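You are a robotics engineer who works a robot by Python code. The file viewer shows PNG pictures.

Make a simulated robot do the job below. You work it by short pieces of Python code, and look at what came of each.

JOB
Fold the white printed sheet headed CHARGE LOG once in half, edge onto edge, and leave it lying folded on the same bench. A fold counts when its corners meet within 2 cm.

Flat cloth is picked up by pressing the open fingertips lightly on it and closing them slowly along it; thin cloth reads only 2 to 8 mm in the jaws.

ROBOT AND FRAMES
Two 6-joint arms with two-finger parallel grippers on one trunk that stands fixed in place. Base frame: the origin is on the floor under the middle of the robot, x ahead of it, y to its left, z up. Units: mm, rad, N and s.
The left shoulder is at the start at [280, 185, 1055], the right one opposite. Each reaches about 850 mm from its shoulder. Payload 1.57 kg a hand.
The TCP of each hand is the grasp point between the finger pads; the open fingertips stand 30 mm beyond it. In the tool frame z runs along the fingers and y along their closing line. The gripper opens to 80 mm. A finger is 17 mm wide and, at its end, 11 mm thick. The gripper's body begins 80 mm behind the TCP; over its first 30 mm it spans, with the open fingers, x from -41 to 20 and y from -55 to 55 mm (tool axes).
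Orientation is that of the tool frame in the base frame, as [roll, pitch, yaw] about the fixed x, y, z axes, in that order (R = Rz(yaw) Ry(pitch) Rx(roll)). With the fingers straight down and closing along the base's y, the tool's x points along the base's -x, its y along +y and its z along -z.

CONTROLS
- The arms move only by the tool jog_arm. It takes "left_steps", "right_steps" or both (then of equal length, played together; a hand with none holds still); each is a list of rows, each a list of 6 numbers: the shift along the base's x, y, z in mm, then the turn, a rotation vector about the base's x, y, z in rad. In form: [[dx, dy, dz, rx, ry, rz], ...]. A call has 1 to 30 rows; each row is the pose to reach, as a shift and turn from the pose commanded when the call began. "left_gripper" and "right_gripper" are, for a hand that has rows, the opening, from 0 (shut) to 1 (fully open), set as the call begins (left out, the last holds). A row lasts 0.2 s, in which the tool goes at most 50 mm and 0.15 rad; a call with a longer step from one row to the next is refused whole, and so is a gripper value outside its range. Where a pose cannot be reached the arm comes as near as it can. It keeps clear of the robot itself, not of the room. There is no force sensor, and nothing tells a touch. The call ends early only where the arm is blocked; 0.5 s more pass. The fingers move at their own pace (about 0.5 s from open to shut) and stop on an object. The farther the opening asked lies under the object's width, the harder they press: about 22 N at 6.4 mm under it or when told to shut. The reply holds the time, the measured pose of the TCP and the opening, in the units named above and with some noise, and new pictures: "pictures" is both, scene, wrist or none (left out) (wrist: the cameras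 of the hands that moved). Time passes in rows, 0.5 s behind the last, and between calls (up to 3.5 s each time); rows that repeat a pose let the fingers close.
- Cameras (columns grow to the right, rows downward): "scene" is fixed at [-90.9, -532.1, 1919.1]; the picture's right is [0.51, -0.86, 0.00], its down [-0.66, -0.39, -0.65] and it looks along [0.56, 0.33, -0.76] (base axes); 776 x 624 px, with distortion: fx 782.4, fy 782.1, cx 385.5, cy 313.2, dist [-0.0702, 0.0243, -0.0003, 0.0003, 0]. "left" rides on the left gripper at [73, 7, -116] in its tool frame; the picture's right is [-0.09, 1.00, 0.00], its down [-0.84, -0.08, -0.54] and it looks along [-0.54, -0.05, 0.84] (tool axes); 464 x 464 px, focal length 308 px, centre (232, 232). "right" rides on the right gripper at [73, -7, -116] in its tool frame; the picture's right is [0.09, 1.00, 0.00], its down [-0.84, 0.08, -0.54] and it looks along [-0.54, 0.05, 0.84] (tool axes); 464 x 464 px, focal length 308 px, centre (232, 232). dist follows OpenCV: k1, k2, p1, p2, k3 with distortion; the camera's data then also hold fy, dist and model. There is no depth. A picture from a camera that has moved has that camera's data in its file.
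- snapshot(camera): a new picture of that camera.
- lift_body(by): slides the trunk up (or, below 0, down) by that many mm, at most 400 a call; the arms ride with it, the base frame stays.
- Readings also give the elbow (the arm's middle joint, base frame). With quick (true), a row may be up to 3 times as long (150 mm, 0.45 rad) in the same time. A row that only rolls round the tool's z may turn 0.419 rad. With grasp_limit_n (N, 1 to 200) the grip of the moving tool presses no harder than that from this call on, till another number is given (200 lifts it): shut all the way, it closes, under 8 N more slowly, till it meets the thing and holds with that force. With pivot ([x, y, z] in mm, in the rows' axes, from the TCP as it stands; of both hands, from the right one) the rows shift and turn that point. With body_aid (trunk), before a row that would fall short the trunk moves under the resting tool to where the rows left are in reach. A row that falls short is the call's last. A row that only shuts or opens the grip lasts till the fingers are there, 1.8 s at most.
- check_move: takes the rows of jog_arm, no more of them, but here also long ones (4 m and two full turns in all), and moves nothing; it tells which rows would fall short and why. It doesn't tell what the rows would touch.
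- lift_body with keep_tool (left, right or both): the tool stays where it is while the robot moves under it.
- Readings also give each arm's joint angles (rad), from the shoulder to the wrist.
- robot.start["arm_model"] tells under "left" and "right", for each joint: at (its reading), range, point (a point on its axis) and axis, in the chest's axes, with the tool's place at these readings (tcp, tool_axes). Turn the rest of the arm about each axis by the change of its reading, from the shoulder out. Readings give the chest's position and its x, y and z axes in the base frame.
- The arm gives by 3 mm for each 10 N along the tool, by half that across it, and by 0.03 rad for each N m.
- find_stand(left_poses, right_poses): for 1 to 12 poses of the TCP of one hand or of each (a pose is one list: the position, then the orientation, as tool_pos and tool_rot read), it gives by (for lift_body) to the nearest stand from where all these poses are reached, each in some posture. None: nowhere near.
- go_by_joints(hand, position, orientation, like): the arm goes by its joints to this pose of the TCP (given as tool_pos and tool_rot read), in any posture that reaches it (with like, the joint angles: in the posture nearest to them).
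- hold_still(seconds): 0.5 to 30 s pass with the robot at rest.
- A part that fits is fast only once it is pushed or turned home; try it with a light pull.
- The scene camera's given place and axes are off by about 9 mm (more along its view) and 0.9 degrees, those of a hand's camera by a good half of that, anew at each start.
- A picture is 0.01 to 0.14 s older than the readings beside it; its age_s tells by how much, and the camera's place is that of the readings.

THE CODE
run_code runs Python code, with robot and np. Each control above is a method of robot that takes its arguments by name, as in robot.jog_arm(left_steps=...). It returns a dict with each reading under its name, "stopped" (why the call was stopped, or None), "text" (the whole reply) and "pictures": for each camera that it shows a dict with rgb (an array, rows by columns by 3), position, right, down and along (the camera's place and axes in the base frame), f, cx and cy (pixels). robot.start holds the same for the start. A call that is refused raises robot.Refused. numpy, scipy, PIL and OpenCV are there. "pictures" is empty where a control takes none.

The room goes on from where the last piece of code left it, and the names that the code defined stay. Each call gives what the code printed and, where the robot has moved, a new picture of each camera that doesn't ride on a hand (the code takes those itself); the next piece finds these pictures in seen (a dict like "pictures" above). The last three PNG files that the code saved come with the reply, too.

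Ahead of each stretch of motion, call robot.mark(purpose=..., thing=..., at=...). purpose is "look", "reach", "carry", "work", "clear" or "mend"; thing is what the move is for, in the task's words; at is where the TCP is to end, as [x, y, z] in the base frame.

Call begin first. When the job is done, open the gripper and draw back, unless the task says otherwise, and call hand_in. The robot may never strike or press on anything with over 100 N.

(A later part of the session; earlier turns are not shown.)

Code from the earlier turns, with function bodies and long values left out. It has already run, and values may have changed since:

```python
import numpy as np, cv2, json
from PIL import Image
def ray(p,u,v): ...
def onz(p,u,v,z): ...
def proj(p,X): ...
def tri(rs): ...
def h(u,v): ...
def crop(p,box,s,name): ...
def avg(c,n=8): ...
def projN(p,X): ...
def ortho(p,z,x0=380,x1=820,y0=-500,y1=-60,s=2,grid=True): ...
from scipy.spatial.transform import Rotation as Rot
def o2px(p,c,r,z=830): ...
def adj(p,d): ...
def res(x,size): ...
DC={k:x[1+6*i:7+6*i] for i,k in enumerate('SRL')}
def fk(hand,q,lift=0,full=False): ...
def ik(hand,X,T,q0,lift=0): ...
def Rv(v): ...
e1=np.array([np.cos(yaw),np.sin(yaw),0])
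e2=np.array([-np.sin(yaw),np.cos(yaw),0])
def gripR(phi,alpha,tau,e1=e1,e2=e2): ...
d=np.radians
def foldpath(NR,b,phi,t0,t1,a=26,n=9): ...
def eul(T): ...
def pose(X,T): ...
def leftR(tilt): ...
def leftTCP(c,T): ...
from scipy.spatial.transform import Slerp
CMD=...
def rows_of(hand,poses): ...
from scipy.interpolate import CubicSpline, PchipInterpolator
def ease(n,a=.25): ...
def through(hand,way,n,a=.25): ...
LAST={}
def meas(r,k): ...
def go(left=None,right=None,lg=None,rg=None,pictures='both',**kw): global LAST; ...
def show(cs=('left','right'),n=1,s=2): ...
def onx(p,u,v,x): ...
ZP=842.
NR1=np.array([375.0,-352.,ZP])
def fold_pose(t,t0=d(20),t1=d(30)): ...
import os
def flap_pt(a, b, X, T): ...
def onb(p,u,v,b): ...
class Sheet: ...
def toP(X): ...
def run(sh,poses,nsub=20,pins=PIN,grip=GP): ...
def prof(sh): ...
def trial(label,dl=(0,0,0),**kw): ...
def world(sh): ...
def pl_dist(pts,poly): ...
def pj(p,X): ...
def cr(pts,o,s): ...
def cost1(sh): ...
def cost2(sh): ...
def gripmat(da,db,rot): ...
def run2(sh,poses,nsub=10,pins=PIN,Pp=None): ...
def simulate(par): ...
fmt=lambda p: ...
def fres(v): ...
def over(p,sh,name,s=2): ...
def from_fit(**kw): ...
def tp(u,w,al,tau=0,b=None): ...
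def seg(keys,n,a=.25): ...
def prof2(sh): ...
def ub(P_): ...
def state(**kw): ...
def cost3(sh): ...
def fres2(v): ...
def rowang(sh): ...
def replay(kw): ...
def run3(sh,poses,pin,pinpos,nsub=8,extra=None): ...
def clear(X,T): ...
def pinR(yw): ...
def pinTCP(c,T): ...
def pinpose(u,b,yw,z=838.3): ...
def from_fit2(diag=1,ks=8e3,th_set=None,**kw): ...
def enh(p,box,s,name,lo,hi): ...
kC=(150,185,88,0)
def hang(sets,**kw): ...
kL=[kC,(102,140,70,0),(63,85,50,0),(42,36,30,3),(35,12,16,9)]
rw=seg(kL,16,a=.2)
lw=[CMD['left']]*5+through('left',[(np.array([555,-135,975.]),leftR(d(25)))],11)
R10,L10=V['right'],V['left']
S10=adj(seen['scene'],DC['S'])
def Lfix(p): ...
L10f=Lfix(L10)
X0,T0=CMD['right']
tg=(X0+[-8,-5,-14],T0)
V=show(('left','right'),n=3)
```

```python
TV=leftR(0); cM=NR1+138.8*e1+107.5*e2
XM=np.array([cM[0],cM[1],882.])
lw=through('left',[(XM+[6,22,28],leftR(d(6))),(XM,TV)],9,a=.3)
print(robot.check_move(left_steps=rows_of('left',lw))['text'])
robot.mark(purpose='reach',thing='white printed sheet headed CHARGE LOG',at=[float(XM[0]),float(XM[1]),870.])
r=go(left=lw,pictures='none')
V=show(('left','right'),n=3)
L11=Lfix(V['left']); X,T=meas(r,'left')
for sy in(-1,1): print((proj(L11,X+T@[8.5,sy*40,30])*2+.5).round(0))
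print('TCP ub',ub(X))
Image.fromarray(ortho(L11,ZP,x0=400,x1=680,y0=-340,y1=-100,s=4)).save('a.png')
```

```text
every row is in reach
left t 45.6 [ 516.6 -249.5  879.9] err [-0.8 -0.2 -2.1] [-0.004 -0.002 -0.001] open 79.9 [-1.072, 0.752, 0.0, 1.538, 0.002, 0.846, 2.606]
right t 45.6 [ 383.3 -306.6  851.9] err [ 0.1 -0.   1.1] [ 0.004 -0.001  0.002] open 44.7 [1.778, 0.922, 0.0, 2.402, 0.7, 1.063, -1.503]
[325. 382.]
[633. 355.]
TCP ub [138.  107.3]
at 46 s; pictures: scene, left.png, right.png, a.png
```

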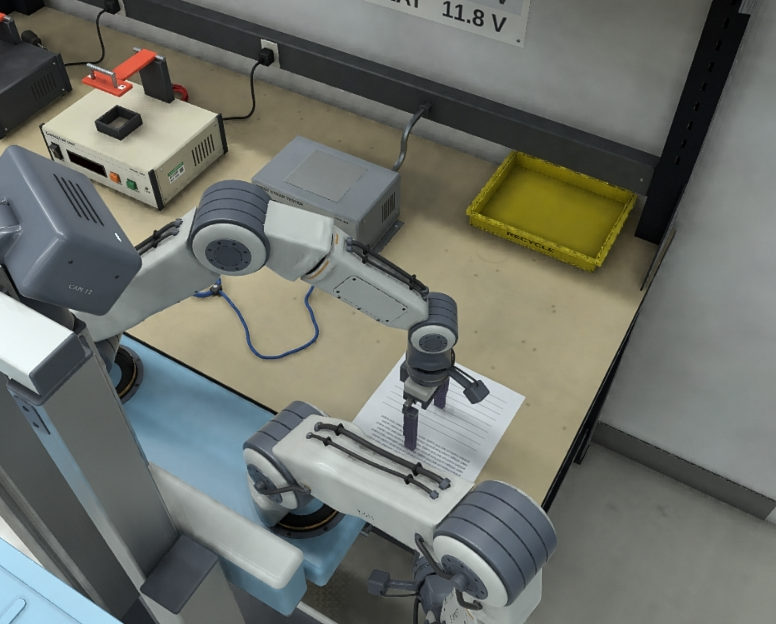

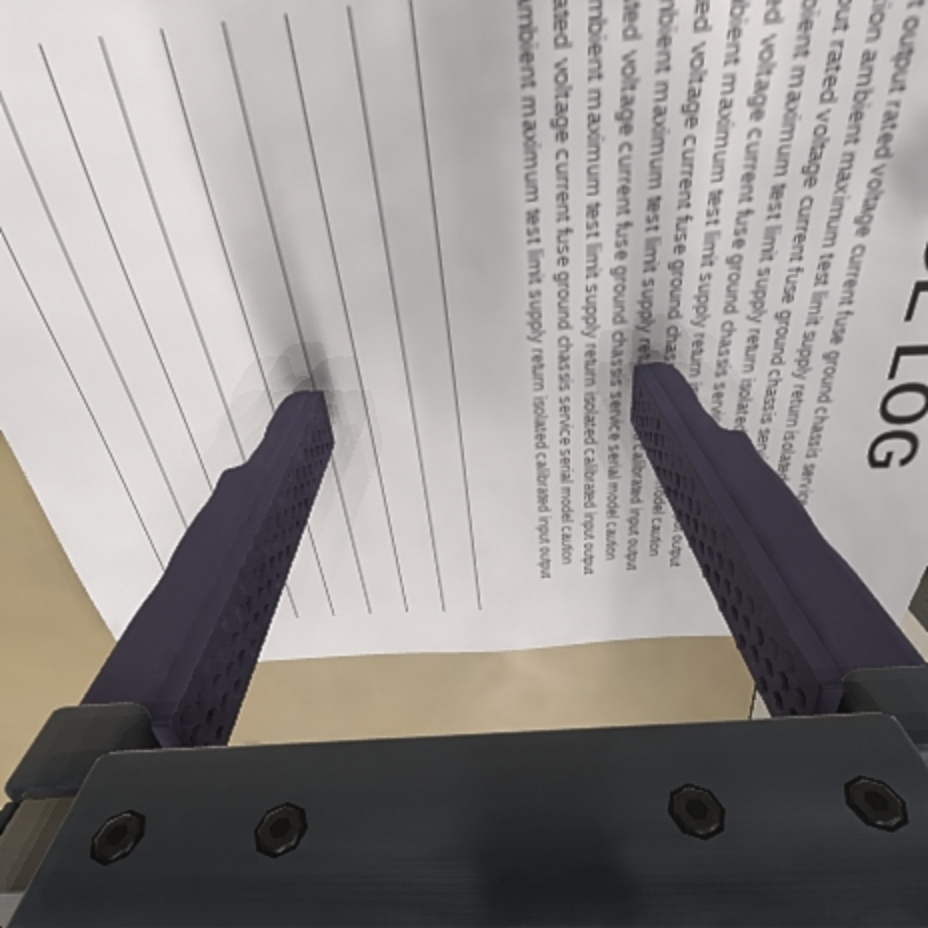

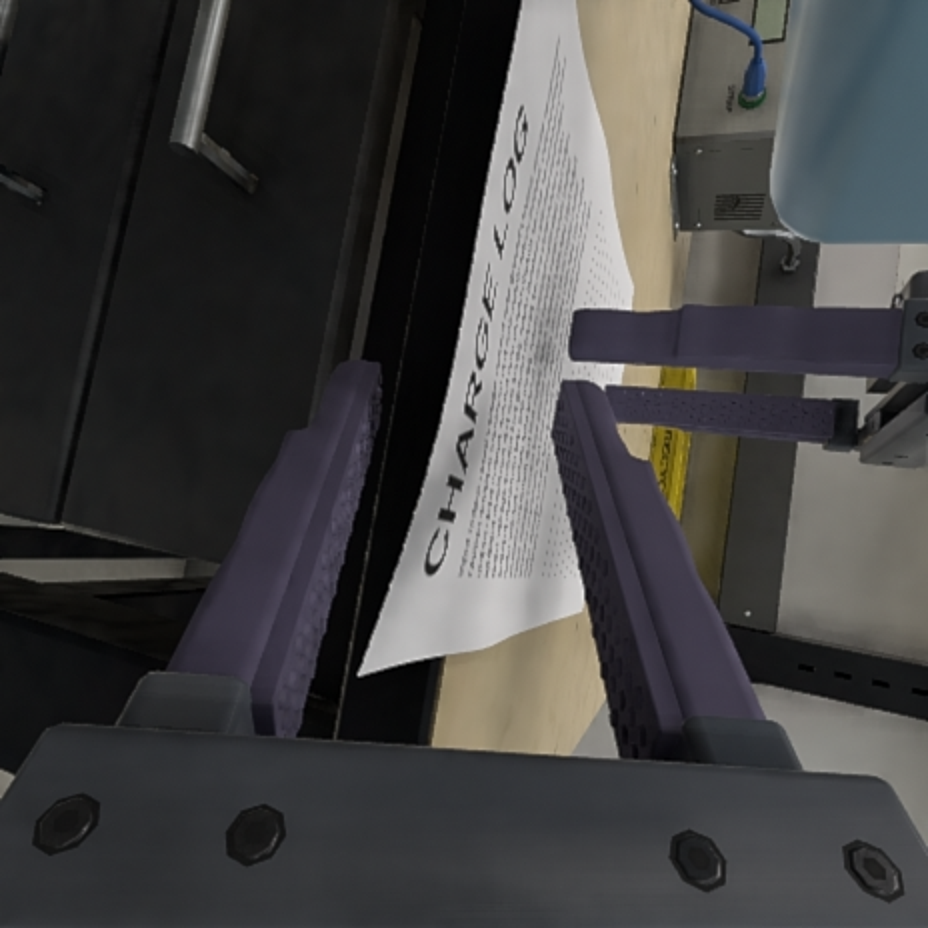

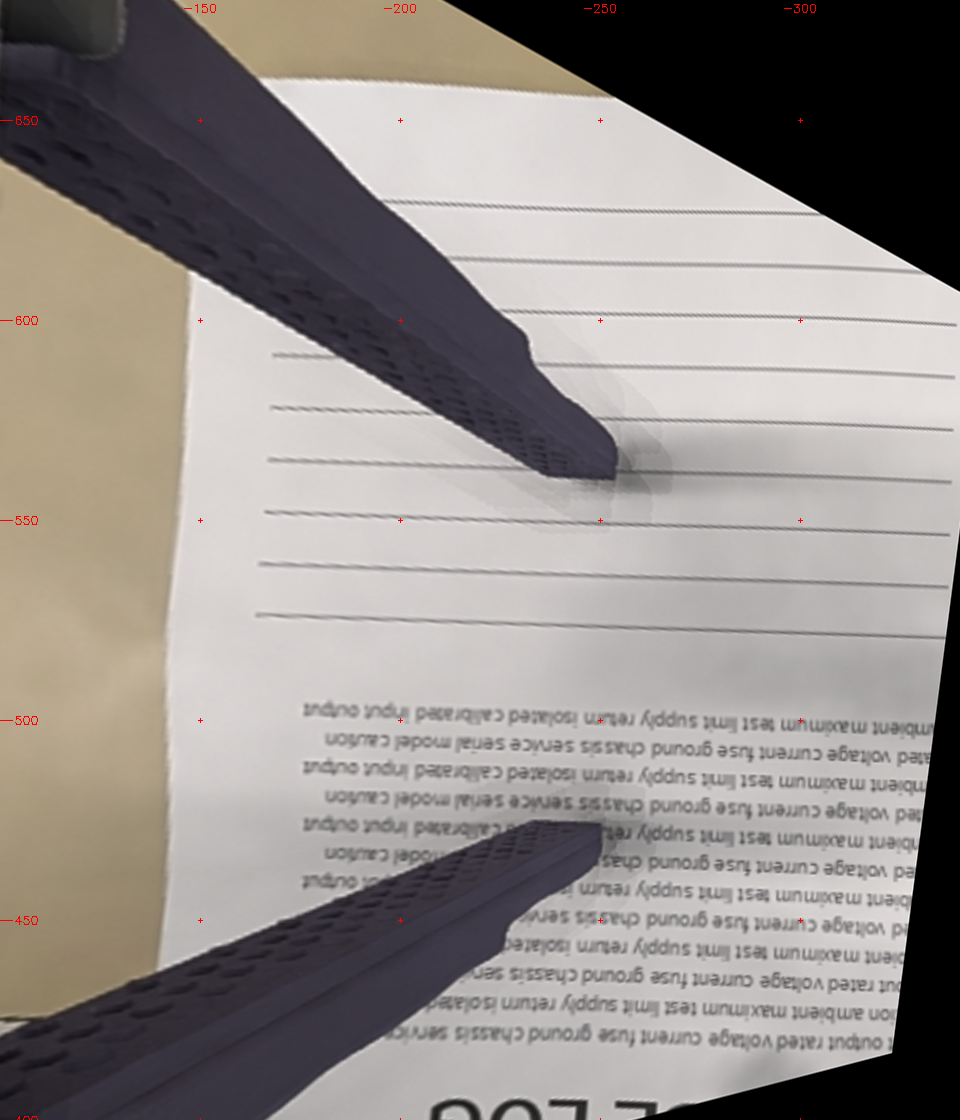

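```python
r=go(left=[(np.array([XM[0]+.3,XM[1],z]),TV) for z in(877,873.5,871.5,870.5)],pictures='none')
```

```text
left t 46.5 [ 516.3 -250.2  871. ] err [-1.4 -0.9  0.5] [-0.006 -0.002 -0.001] open 79.9 [-1.072, 0.77, 0.0, 1.539, 0.003, 0.826, 2.606]
right t 46.5 [ 383.3 -306.6  852. ] err [ 0.1 -0.   1.2] [ 0.004 -0.001  0.002] open 44.7 [1.778, 0.922, 0.0, 2.402, 0.7, 1.063, -1.503]
at 47 s; pictures: scene
```

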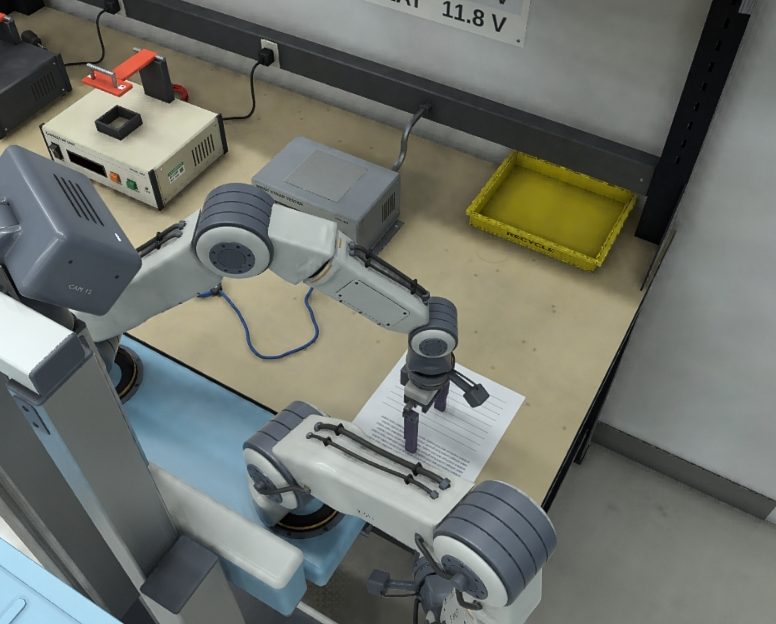

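```python
robot.mark(purpose='work',thing='white printed sheet headed CHARGE LOG',at=[float(v) for v in CMD['left'][0]])
r=go(left=[CMD['left']]*4,lg=50/80,grasp_limit_n=7,pictures='none')
V=show(('left','right'),n=3)
```

```text
left t 50.2 [ 516.3 -250.3  870.9] err [-1.4 -1.   0.4] [-0.003 -0.     0.001] open 50.0 [-1.072, 0.773, 0.0, 1.534, 0.002, 0.833, 2.609]
right t 50.2 [ 383.3 -306.6  852. ] err [ 0.1 -0.   1.2] [ 0.004 -0.001  0.002] open 44.7 [1.778, 0.922, 0.0, 2.402, 0.7, 1.063, -1.503]
at 50 s; pictures: scene, left.png, right.png
```

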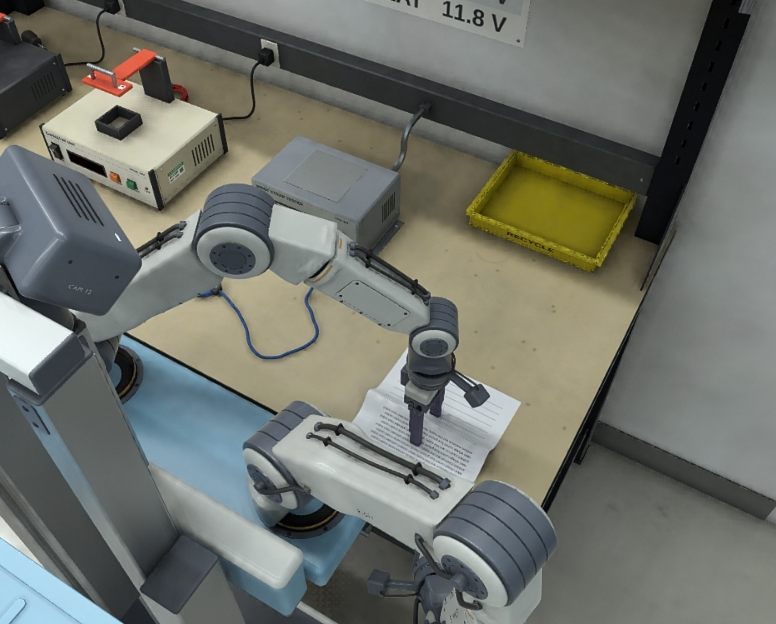

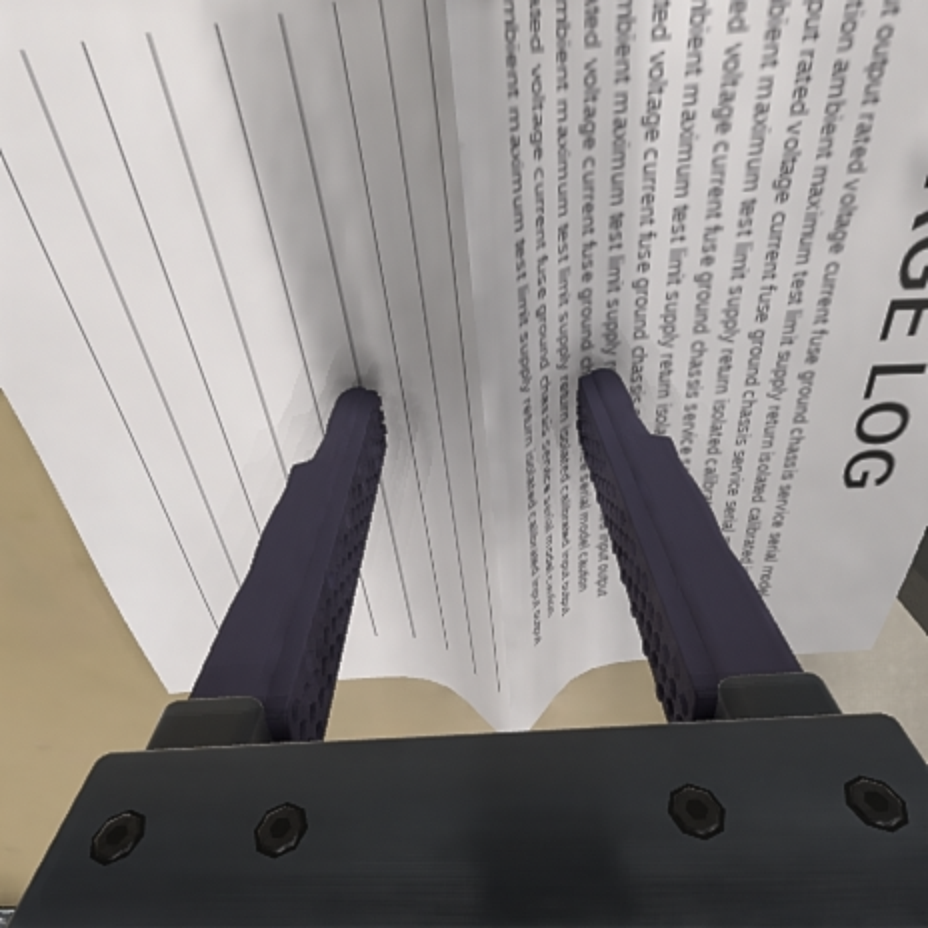

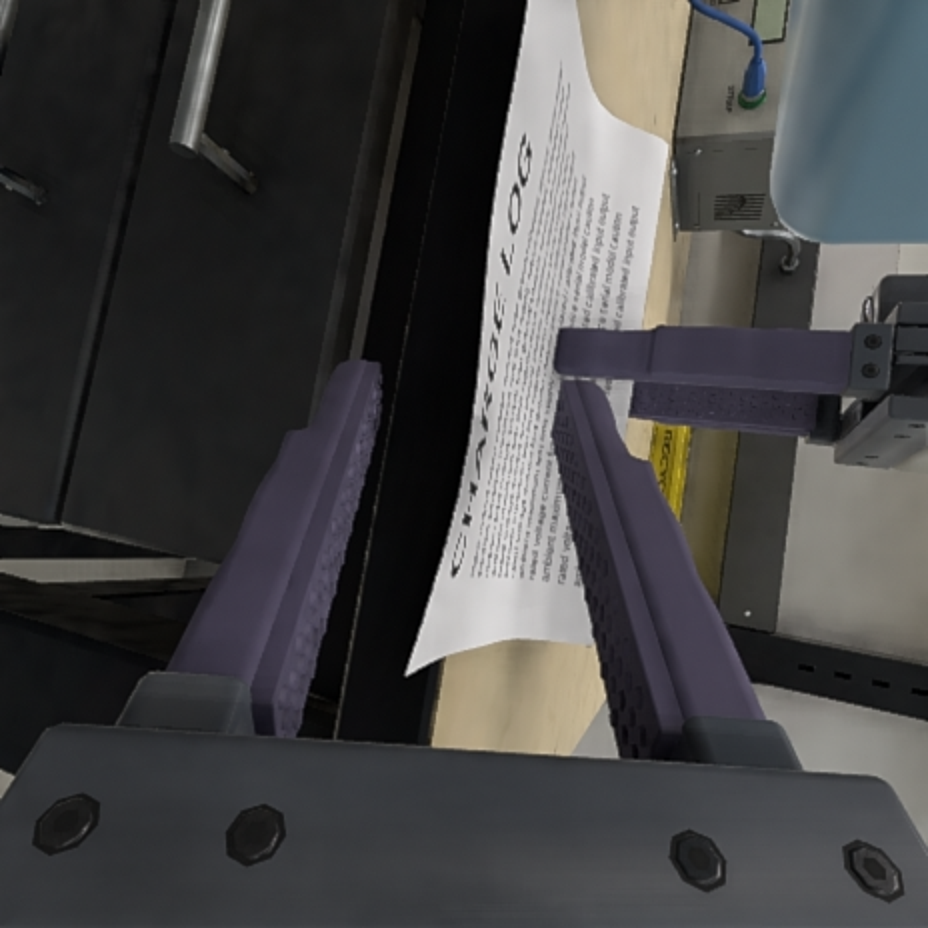

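```python
r=go(left=[CMD['left']]*6,lg=0,grasp_limit_n=7,pictures='none')
V=show(('left','right'),n=3)
```

```text
left t 54.8 [ 516.1 -250.5  870.9] err [-1.6 -1.2  0.4] [-0.001 -0.001  0.004] open 1.6 [-1.072, 0.773, 0.0, 1.532, 0.002, 0.834, 2.611]
right t 54.8 [ 383.2 -306.6  852. ] err [ 0.  -0.   1.2] [ 0.004 -0.001  0.002] open 44.7 [1.778, 0.922, 0.0, 2.402, 0.7, 1.063, -1.503]
at 55 s; pictures: scene, left.png, right.png
```

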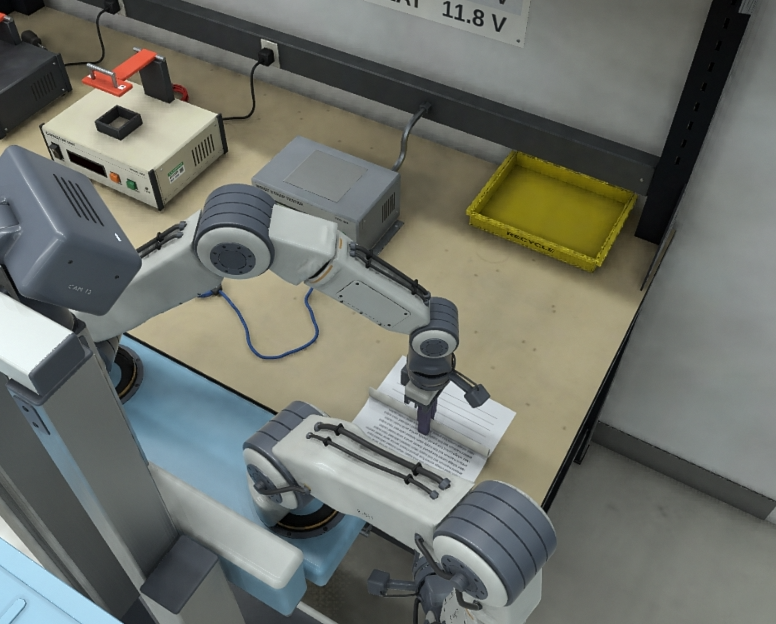

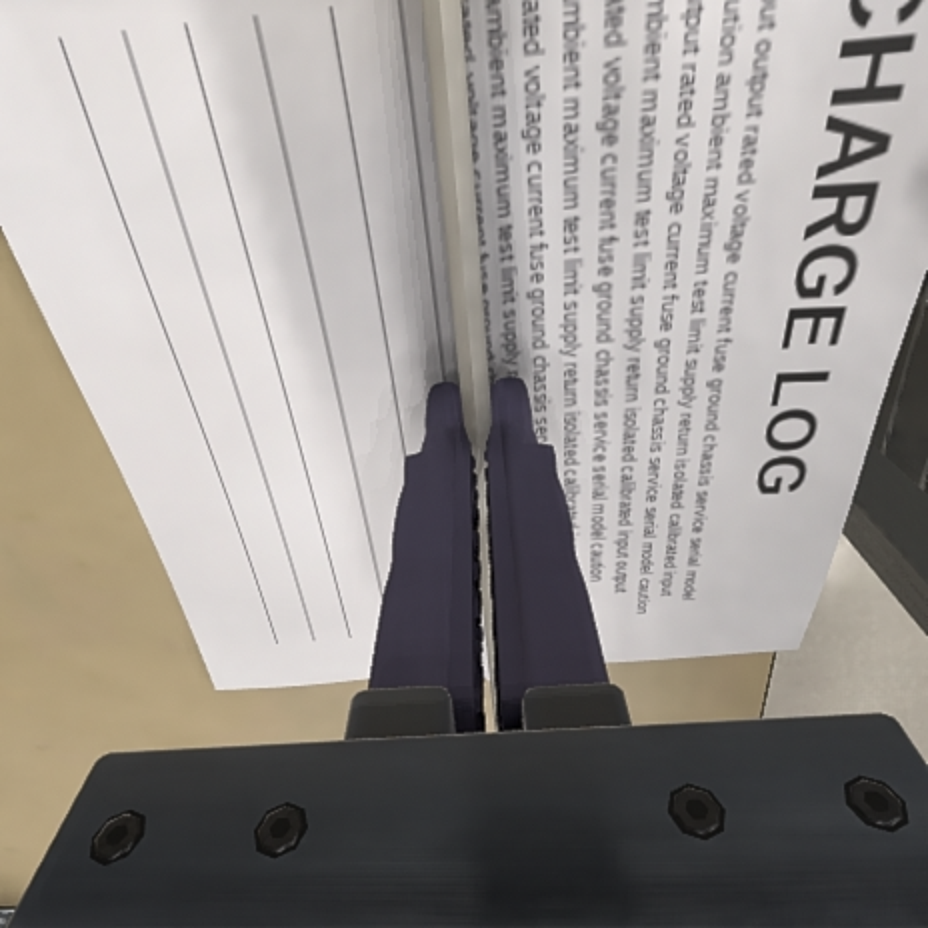

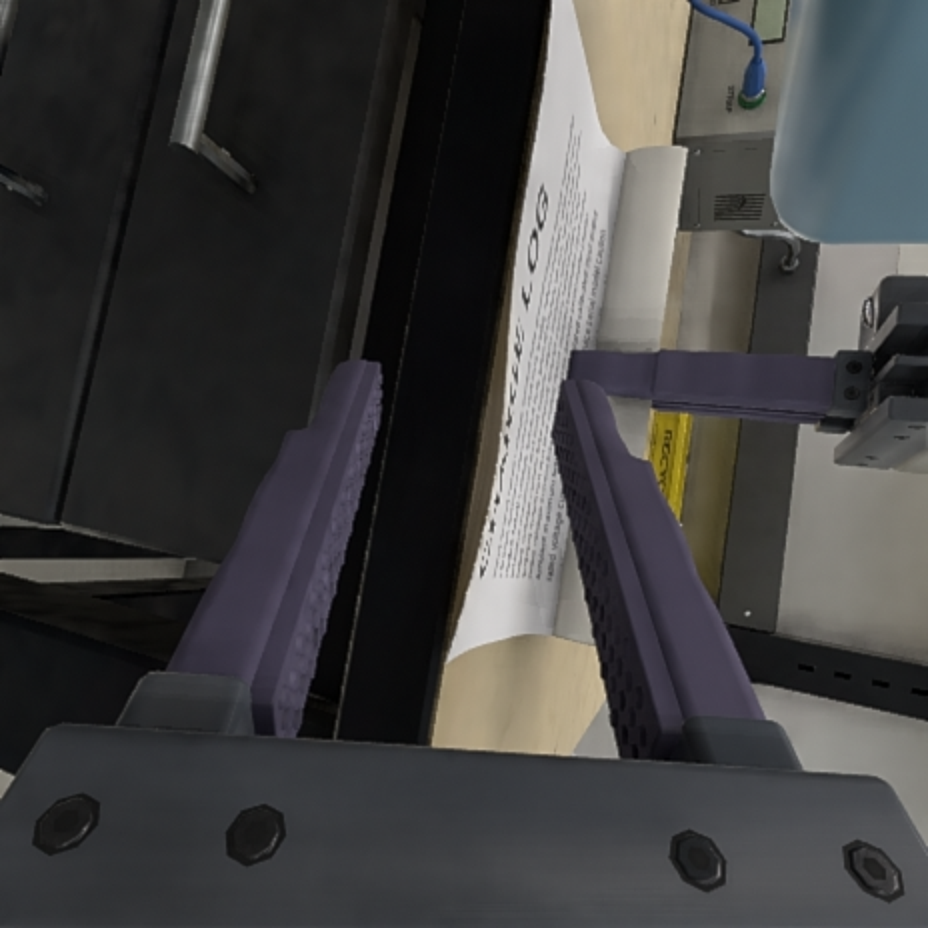

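```python
def rightR(tilt):
    z=np.array([0,np.sin(tilt),-np.cos(tilt)]); x=np.array([0,np.cos(tilt),np.sin(tilt)])
    return np.stack([x,np.cross(z,x),z],1)
TR=rightR(d(35))
X0,T0=CMD['right']; Tm=Slerp([0,1],Rot.from_matrix([T0,TR]))
rw=through('right',[(np.array([362,-345,885.]),Tm(.15).as_matrix()),(np.array([420,-410,935.]),Tm(.55).as_matrix()),(np.array([540,-430,950.]),TR)],15,a=.25)
XL,_=CMD['left']
lw=[CMD['left']]*2+through('left',[(XL+[4,4,55],TV),(XL+[40,35,135],TV)],13,a=.3)
print(robot.check_move(left_steps=rows_of('left',lw),right_steps=rows_of('right',rw))['text'])
robot.mark(purpose='carry',thing='white printed sheet headed CHARGE LOG',at=[float(v) for v in lw[-1][0]])
r=go(left=lw,right=rw,lg=0,rg=1.0,grasp_limit_n=200,pictures='none')
V=show(('scene','left','right'),n=3); os.remove('scene.png'); crop(V['scene'],(340,290,560,470),5,'a.png')
```

```text
every row is in reach
left t 58.2 [ 557.6 -214.1 1005.1] err [-0.1  0.2 -0.4] [-0.001 -0.001  0.004] open 1.6 [-0.963, 0.559, 0.0, 1.426, 0.002, 1.155, 2.503]
right t 58.2 [ 539.5 -430.6  951.1] err [-0.5 -0.6  1.1] [-0.001 -0.001  0.002] open 79.8 [0.963, 0.604, 0.0, 1.705, 0.339, 1.367, 0.442]
at 59 s; pictures: scene, left.png, right.png, a.png
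```

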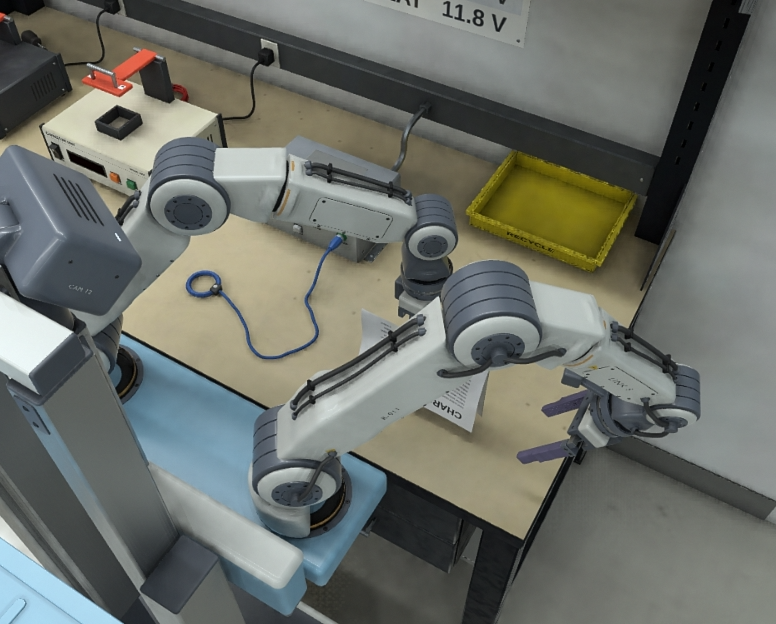

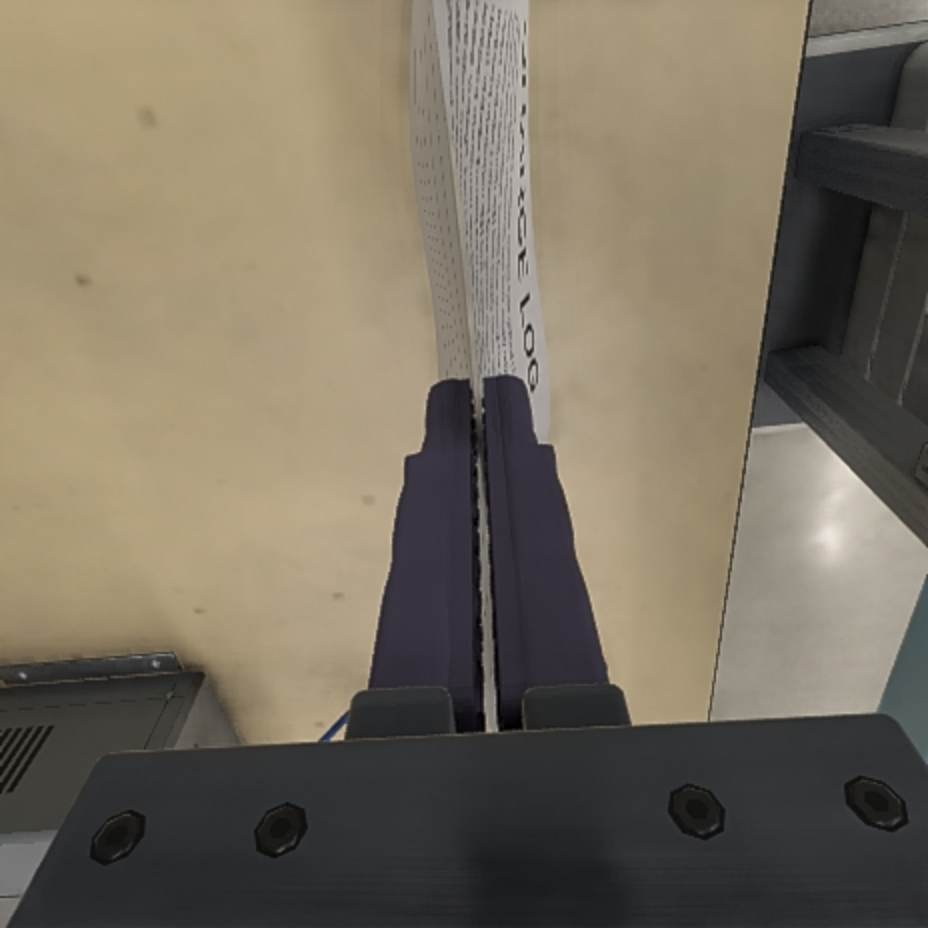

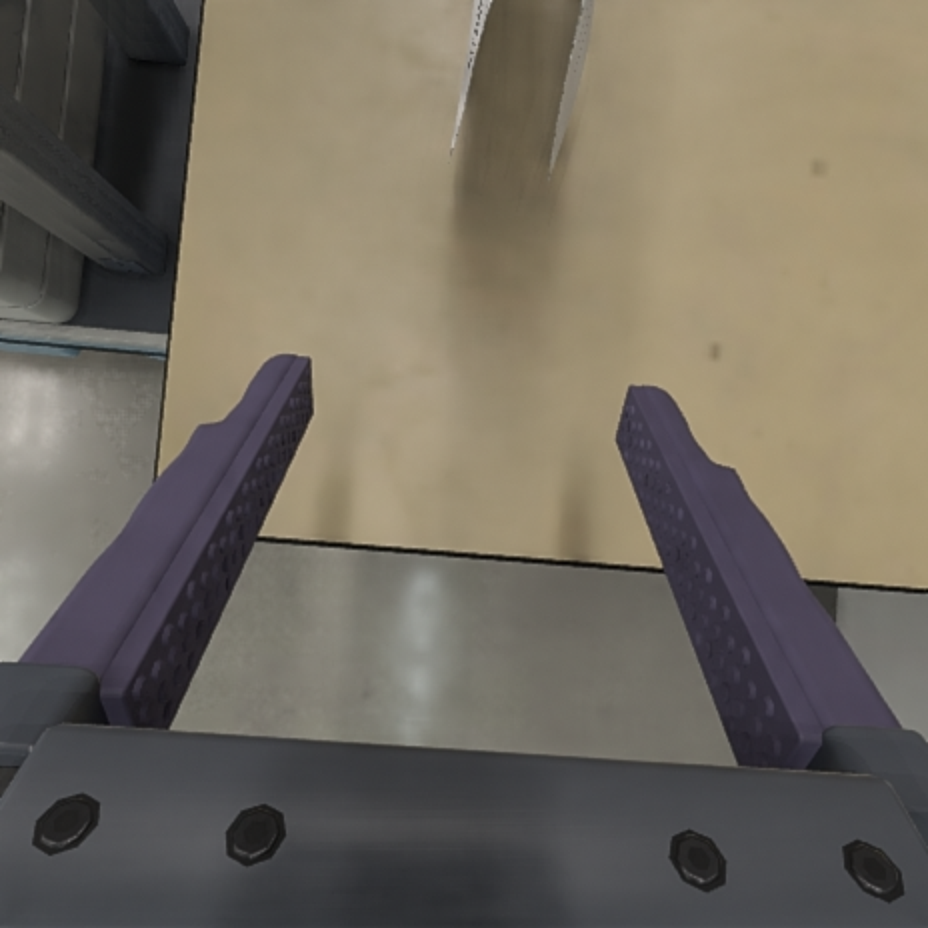

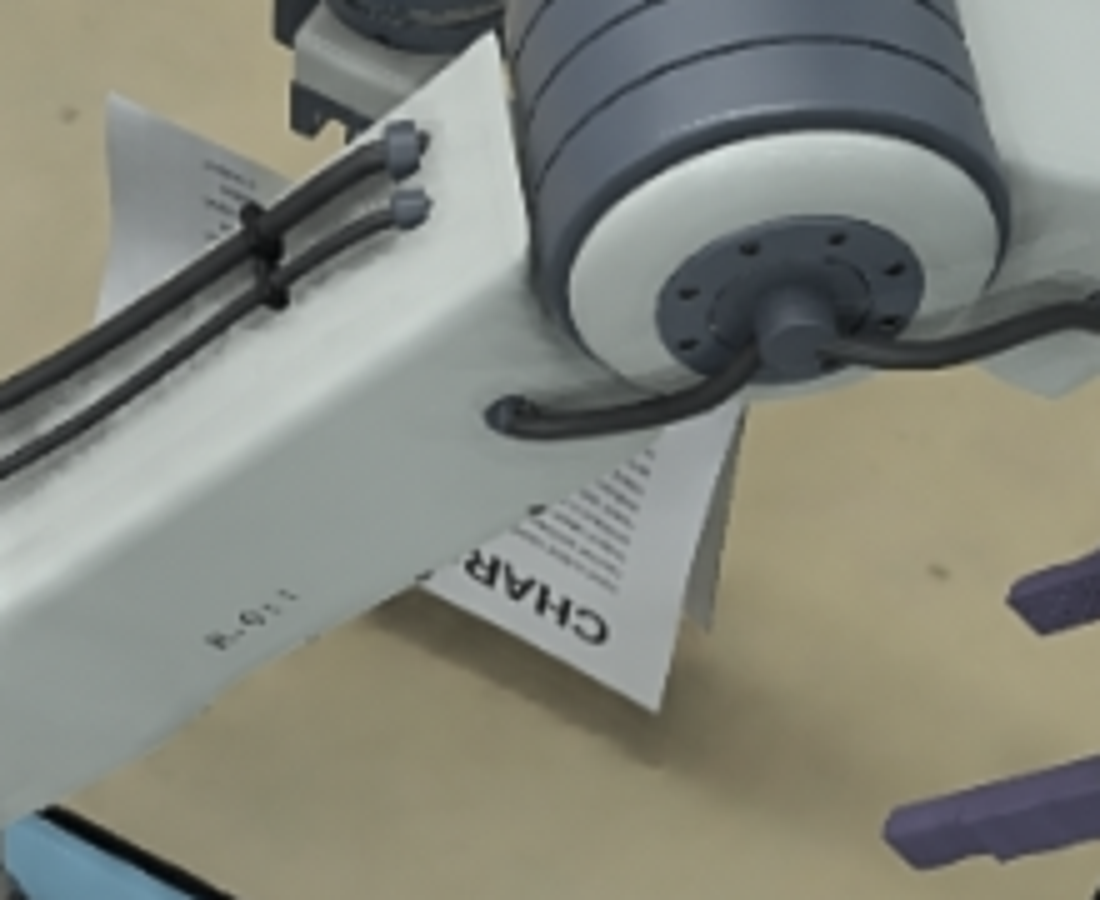

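```python
def layR(psi,th): return Rv([0,0,d(psi)])@TV@Rv([d(th),0,0])
print(layR(-88,58)[:,2],layR(-88,58)[:,0])
def laypose(x,y,z,psi,th):
    T=layR(psi,th); return np.array([x,y,z])-30*T[:,2],T
kD=np.array([(557.7,-214.3,975.5,0,0),(578,-248,970,-52,38),(590,-266,938,-88,68),(590,-238,892,-88,66),(590,-205,856,-88,58)])
dl=np.array([7.5,6.5,2.6,3.2]); k=np.r_[0,np.cumsum(dl)]; k/=k[-1]
lw=[laypose(*v) for v in PchipInterpolator(k,kD)(np.clip(ease(24,.15),0,1))]
rows=np.array(rows_of('left',lw)); print('max step',np.linalg.norm(np.diff(rows[:,:3],axis=0),axis=1).max(),max((Rot.from_matrix(b[1]@a[1].T)).magnitude() for a,b in zip(lw,lw[1:])))
print(robot.check_move(left_steps=rows_of('left',lw))['text'])
q=LAST['left_joint angles']
for X,T in lw[3::4]:
    q,e,m=ik('left',X,T,q); print(X.round(0),q.round(2),round(e,1),round(m,2),np.round(clear(X,T)))
```

```text
[ 7.40061481e-04 -8.48047773e-01 -5.29919264e-01] [-9.99999619e-01 -8.72664515e-04  0.00000000e+00]
max step 21.63728534735387 0.15820654373628215
left hand would fall short: row 11, 12, 13, 14, 15 (row 11: the arm can't take that pose from this posture; short by 6.0 mm and 0.157 rad; another posture of the arm reaches the last pose; with body_aid the robot looks for a place from which the rows are in reach)
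[ 559. -224. 1004.] [-1.03  0.49  0.    1.57 -0.17  0.93  2.36] 0.0 0.64 [231. 132.]
[ 564. -232.  997.] [-1.03  0.35  0.    1.92 -0.36  0.35  2.11] 0.0 0.64 [197. 125.]
[ 576. -235.  982.] [-0.81  0.39  0.    2.17 -0.9  -0.43  2.15] 0.0 0.4 [148. 114.]
[ 590. -238.  952.] [-0.61  0.67  0.    2.07 -1.15 -0.98  1.97] 0.0 0.49 [91. 90.]
[ 590. -202.  893.] [-0.54  0.78  0.    2.12 -1.15 -1.01  1.82] 0.0 0.45 [38. 30.]
[ 590. -180.  872.] [-0.51  0.77  0.    2.14 -1.21 -0.91  1.83] 0.0 0.43 [28.  6.]
at 59 s; pictures: scene
```

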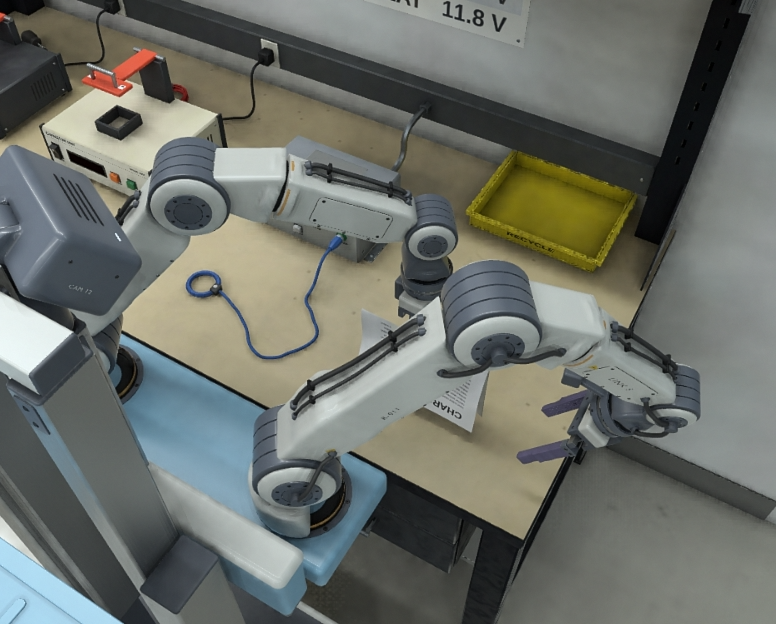

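```python
kD=np.array([(557.7,-214.3,975.5,0,0),(575,-220,978,-55,3),(588,-235,976,-90,22),(590,-255,960,-92,48),(590,-262,934,-90,67),(590,-236,892,-88,66),(590,-205,856,-88,58)])
dl=np.array([7.6,5.6,4.2,3.2,2.6,3.2]); k=np.r_[0,np.cumsum(dl)]; k/=k[-1]
lw=[laypose(*v) for v in PchipInterpolator(k,kD)(np.clip(ease(29,.1),0,1))]
rows=np.array(rows_of('left',lw)); print('max step',np.linalg.norm(np.diff(rows[:,:3],axis=0),axis=1).max(),max((Rot.from_matrix(b[1]@a[1].T)).magnitude() for a,b in zip(lw,lw[1:])))
print(robot.check_move(left_steps=rows_of('left',lw))['text'])
q=LAST['left_joint angles']
for i,(X,T) in enumerate(lw):
    q,e,m=ik('left',X,T,q)
    if i%2==0: print(X.round(0),q.round(2),round(e,1),round(m,2),np.round(clear(X,T)))
```

```text
max step 21.65161978683929 0.14736972834774725
every row is in reach
[ 558. -214. 1006.] [-0.96  0.57  0.    1.41 -0.    1.17  2.46] 0.0 0.54 [246. 136.]
[ 562. -215. 1007.] [-0.96  0.57  0.    1.4  -0.    1.17  2.26] 0.0 0.74 [246. 137.]
[ 566. -216. 1007.] [-0.95  0.57  0.    1.39 -0.01  1.16  2.  ] 0.0 0.84 [247. 137.]
[ 570. -217. 1008.] [-0.95  0.57  0.    1.39 -0.01  1.15  1.75] 0.0 0.86 [246. 138.]
[ 574. -219. 1008.] [-0.94  0.57  0.    1.4   0.    1.12  1.5 ] 0.0 0.88 [245. 137.]
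[ 580. -220. 1007.] [-0.91  0.53  0.    1.46  0.05  1.02  1.18] 0.0 0.85 [240. 136.]
[ 585. -222. 1006.] [-0.86  0.5   0.    1.56  0.21  0.89  0.79] 0.0 0.81 [228. 134.]
[ 589. -225. 1003.] [-0.79  0.47  0.    1.66  0.45  0.77  0.46] 0.0 0.78 [213. 130.]
[ 591. -229.  993.] [-0.72  0.47  0.    1.8   0.89  0.65 -0.01] 0.0 0.77 [184. 122.]
[ 592. -233.  978.] [-0.65  0.52  0.    1.93  1.42  0.7  -0.58] 0.0 0.64 [147. 109.]
[ 591. -234.  957.] [-0.6   0.64  0.    2.03  1.85  0.93 -1.06] 0.0 0.53 [102.  93.]
[ 590. -228.  930.] [-0.58  0.71  0.    2.07  1.97  1.   -1.21] 0.0 0.49 [71. 67.]
[ 590. -204.  899.] [-0.54  0.77  0.    2.12  1.99  1.03 -1.32] 0.0 0.45 [42. 35.]
[ 590. -187.  878.] [-0.52  0.78  0.    2.13  1.96  0.96 -1.33] 0.0 0.43 [29. 13.]
[ 590. -180.  872.] [-0.51  0.77  0.    2.14  1.93  0.91 -1.31] 0.0 0.43 [28.  6.]
at 59 s; pictures: scene
```

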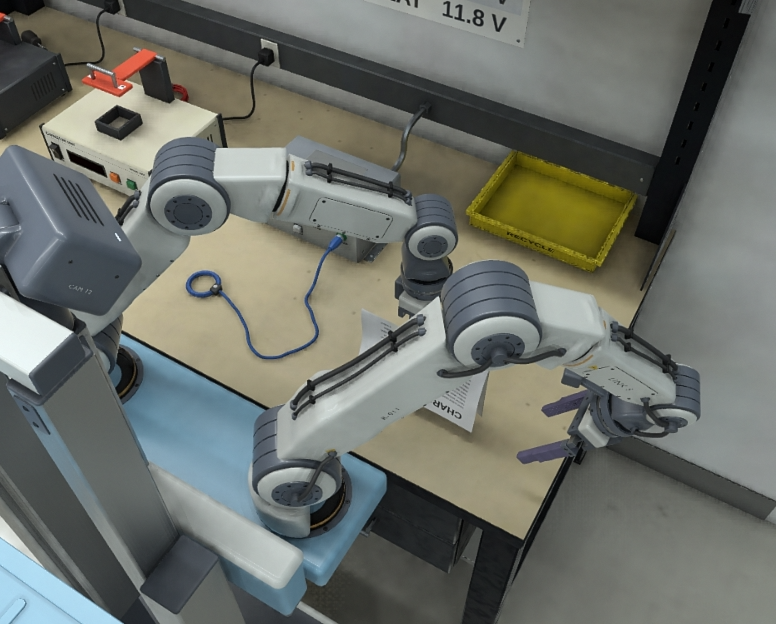

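```python
robot.mark(purpose='carry',thing='white printed sheet headed CHARGE LOG',at=[float(v) for v in lw[-1][0]])
lrest=lw[21:]
r=go(left=lw[:21],pictures='none')
V=show(('scene','left','right'),n=3); os.remove('scene.png'); crop(V['scene'],(340,290,560,470),5,'a.png')
```

```text
left t 63.4 [ 590.6 -232.8  956.8] err [-0.7  1.3  0.3] [ 0.002 -0.     0.   ] open 1.6 [-0.59, 0.634, 0.0, 2.042, 1.848, 0.93, -1.072]
right t 63.4 [ 539.3 -430.7  951.1] err [-0.7 -0.7  1.1] [-0.001 -0.003  0.003] open 79.8 [0.965, 0.604, 0.0, 1.707, 0.34, 1.365, 0.44]
at 64 s; pictures: scene, left.png, right.png, a.png
```

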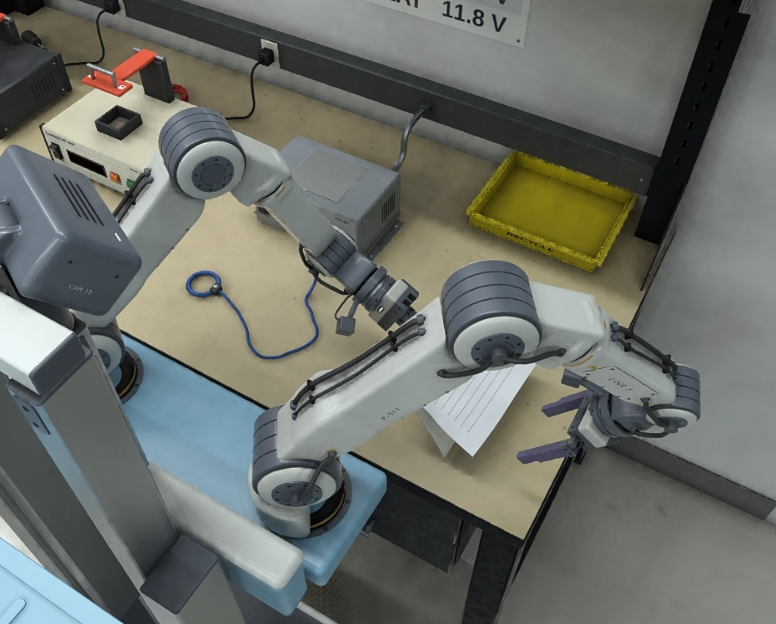

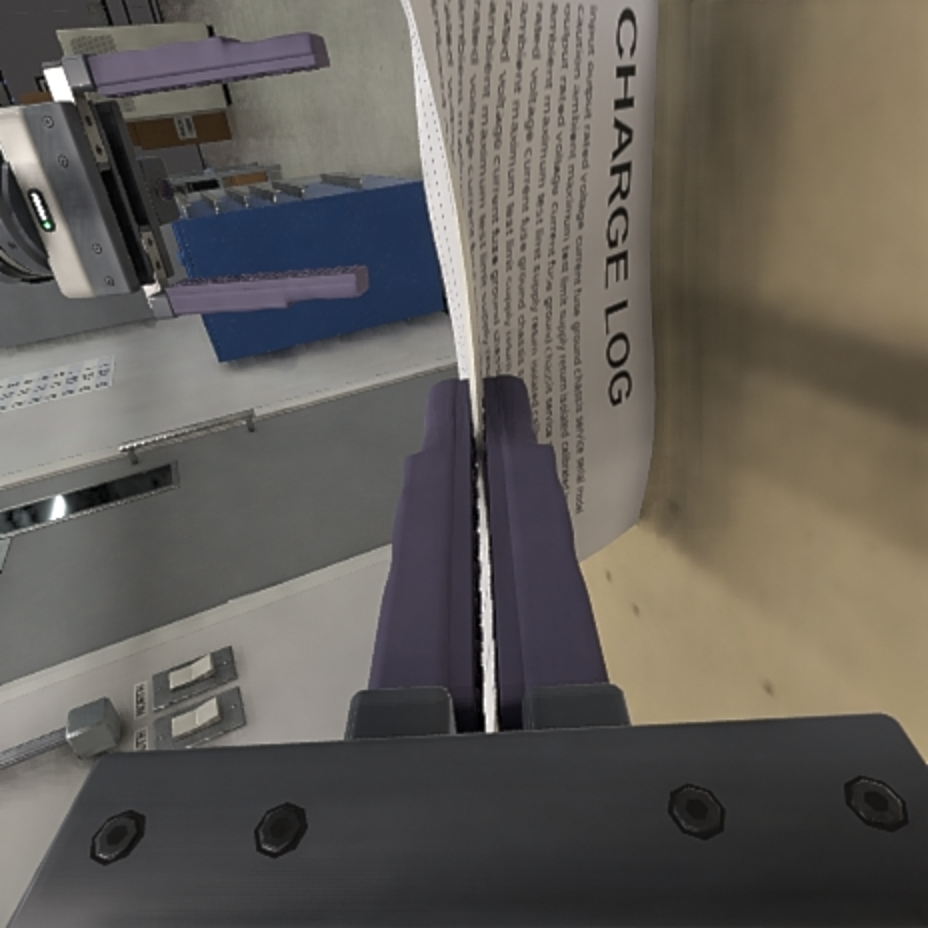

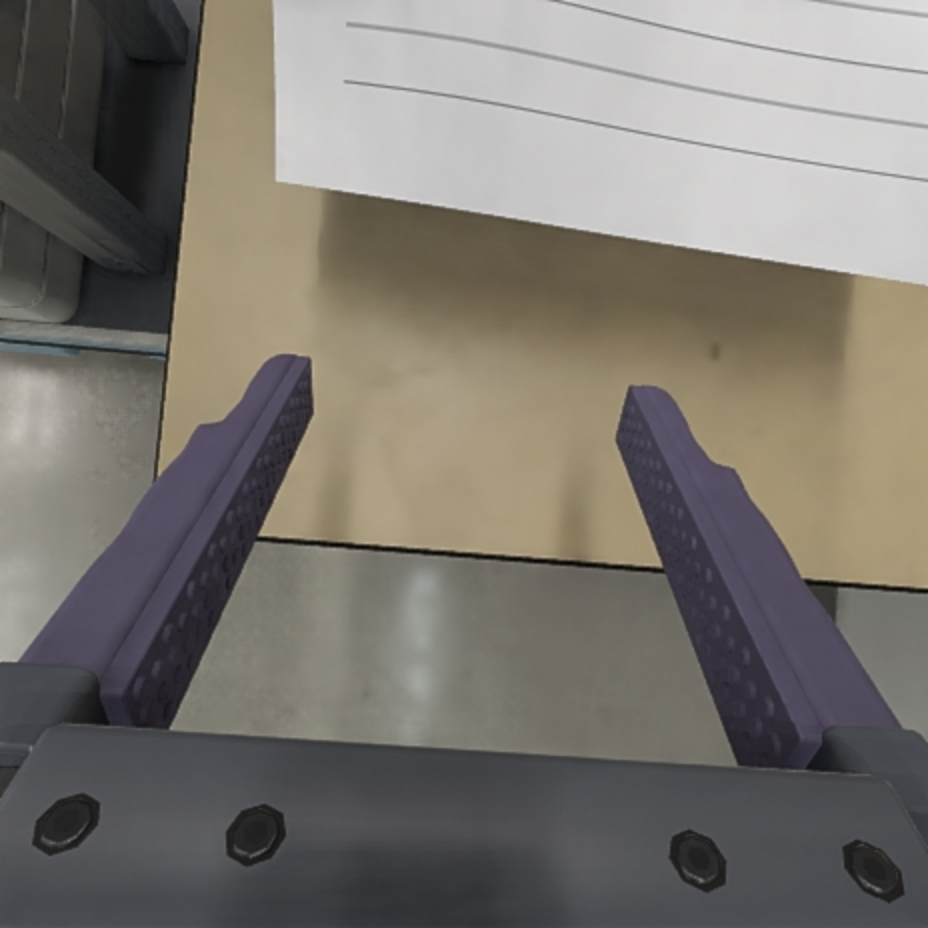

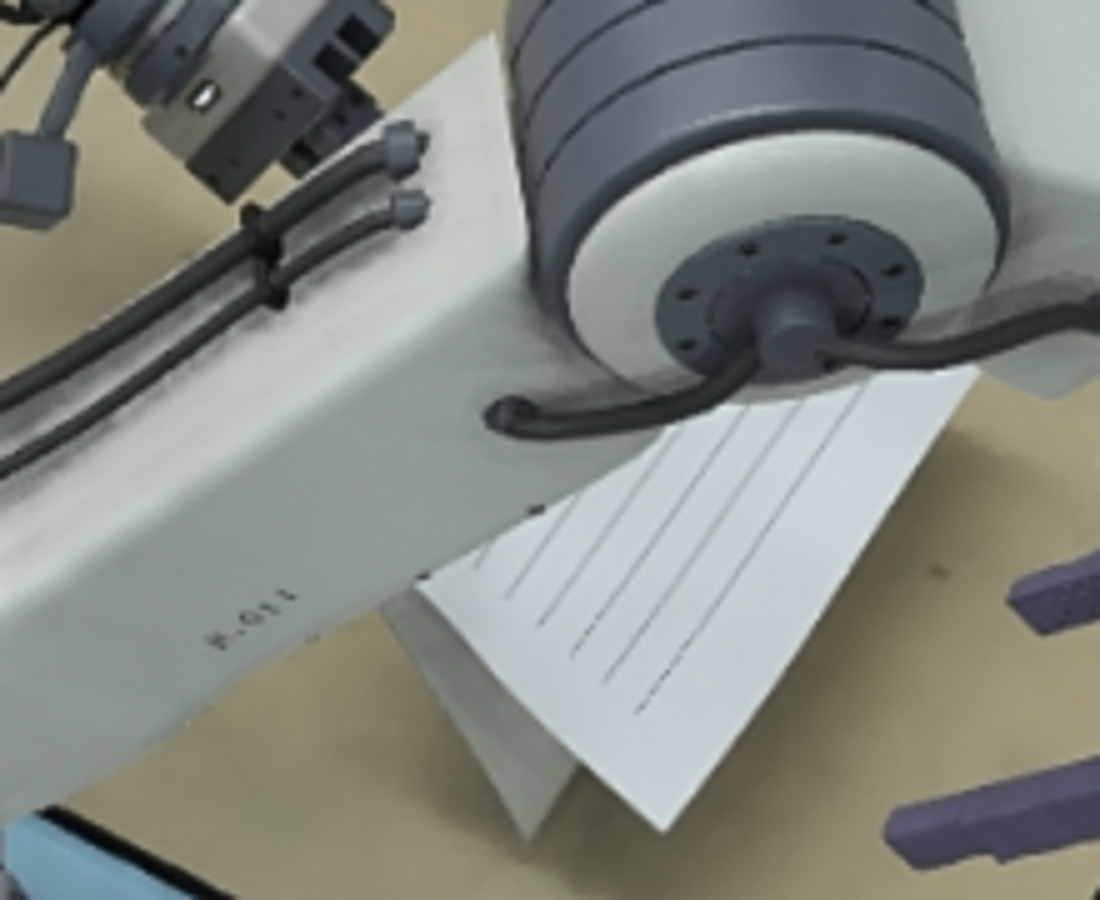

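```python
S12,L12=V['scene'],Lfix(V['left'])
for q in((528,843),(460,725),(385,605),(663,832),(540,703),(420,580)):
    print(q,[onx(S12,*cr([q],(340,290),5)[0],x).round(0) for x in(480,483)])
print('far bottom corner',onx(L12,*h(640,521),697).round(0),onx(L12,*h(583,560),697).round(0))
X,T=meas(LAST,'left'); print('tip',X+30*T[:,2])
print([ (X+30*T[:,2]).round(0) for X,T in lrest])
```

```text
(528, 843) [array([ 480., -303.,  852.]), array([ 483., -302.,  846.])]
(460, 725) [array([ 480., -277.,  899.]), array([ 483., -275.,  894.])]
(385, 605) [array([ 480., -249.,  944.]), array([ 483., -248.,  939.])]
(663, 832) [array([ 480., -345.,  895.]), array([ 483., -344.,  890.])]
(540, 703) [array([ 480., -301.,  932.]), array([ 483., -300.,  927.])]
(420, 580) [array([ 480., -260.,  965.]), array([ 483., -259.,  960.])]
far bottom corner [ 697. -308.  848.] [ 697. -299.  886.]
tip [ 589.3425612  -259.76838781  943.71852812]
[array([ 590., -262.,  933.]), array([ 590., -255.,  918.]), array([ 590., -242.,  900.]), array([ 590., -232.,  886.]), array([ 590., -222.,  874.]), array([ 590., -213.,  864.]), array([ 590., -207.,  858.]), array([ 590., -205.,  856.])]
at 64 s; pictures: none, as the robot has not moved
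```

```python
kE=np.array([(589.5,-260,944,-90.5,63),(590,-247,932,-90,67),(590,-229,916,-89,68),(590,-212,896,-88,66),(590,-198,875,-88,62),(590,-190,856,-88,58)])
k=np.linspace(0,1,6); lw=[laypose(*v) for v in PchipInterpolator(k,kE)(np.clip(ease(11,.2),0,1))]
rw=[CMD['right']]*3+through('right',[(np.array([588,-335,935.]),TR)],8,a=.35)
print(robot.check_move(left_steps=rows_of('left',lw),right_steps=rows_of('right',rw))['text'])
robot.mark(purpose='carry',thing='white printed sheet headed CHARGE LOG',at=[float(v) for v in lw[-1][0]])
r=go(left=lw,right=rw,pictures='none')
V=show(('scene','left','right'),n=3); os.remove('scene.png'); crop(V['scene'],(340,290,560,470),5,'a.png')
```

```text
every row is in reach
left t 66.6 [ 590.9 -163.   871.1] err [ 0.9  1.6 -0.8] [0.001 0.001 0.002] open 1.6 [-0.471, 0.759, 0.0, 2.171, 1.908, 0.927, -1.333]
right t 66.6 [ 587.7 -336.3  936.4] err [-0.3 -1.3  1.4] [-0.001 -0.003  0.003] open 79.8 [0.737, 0.538, 0.0, 1.894, 0.473, 1.19, 0.543]
at 67 s; pictures: scene, left.png, right.png, a.png
```

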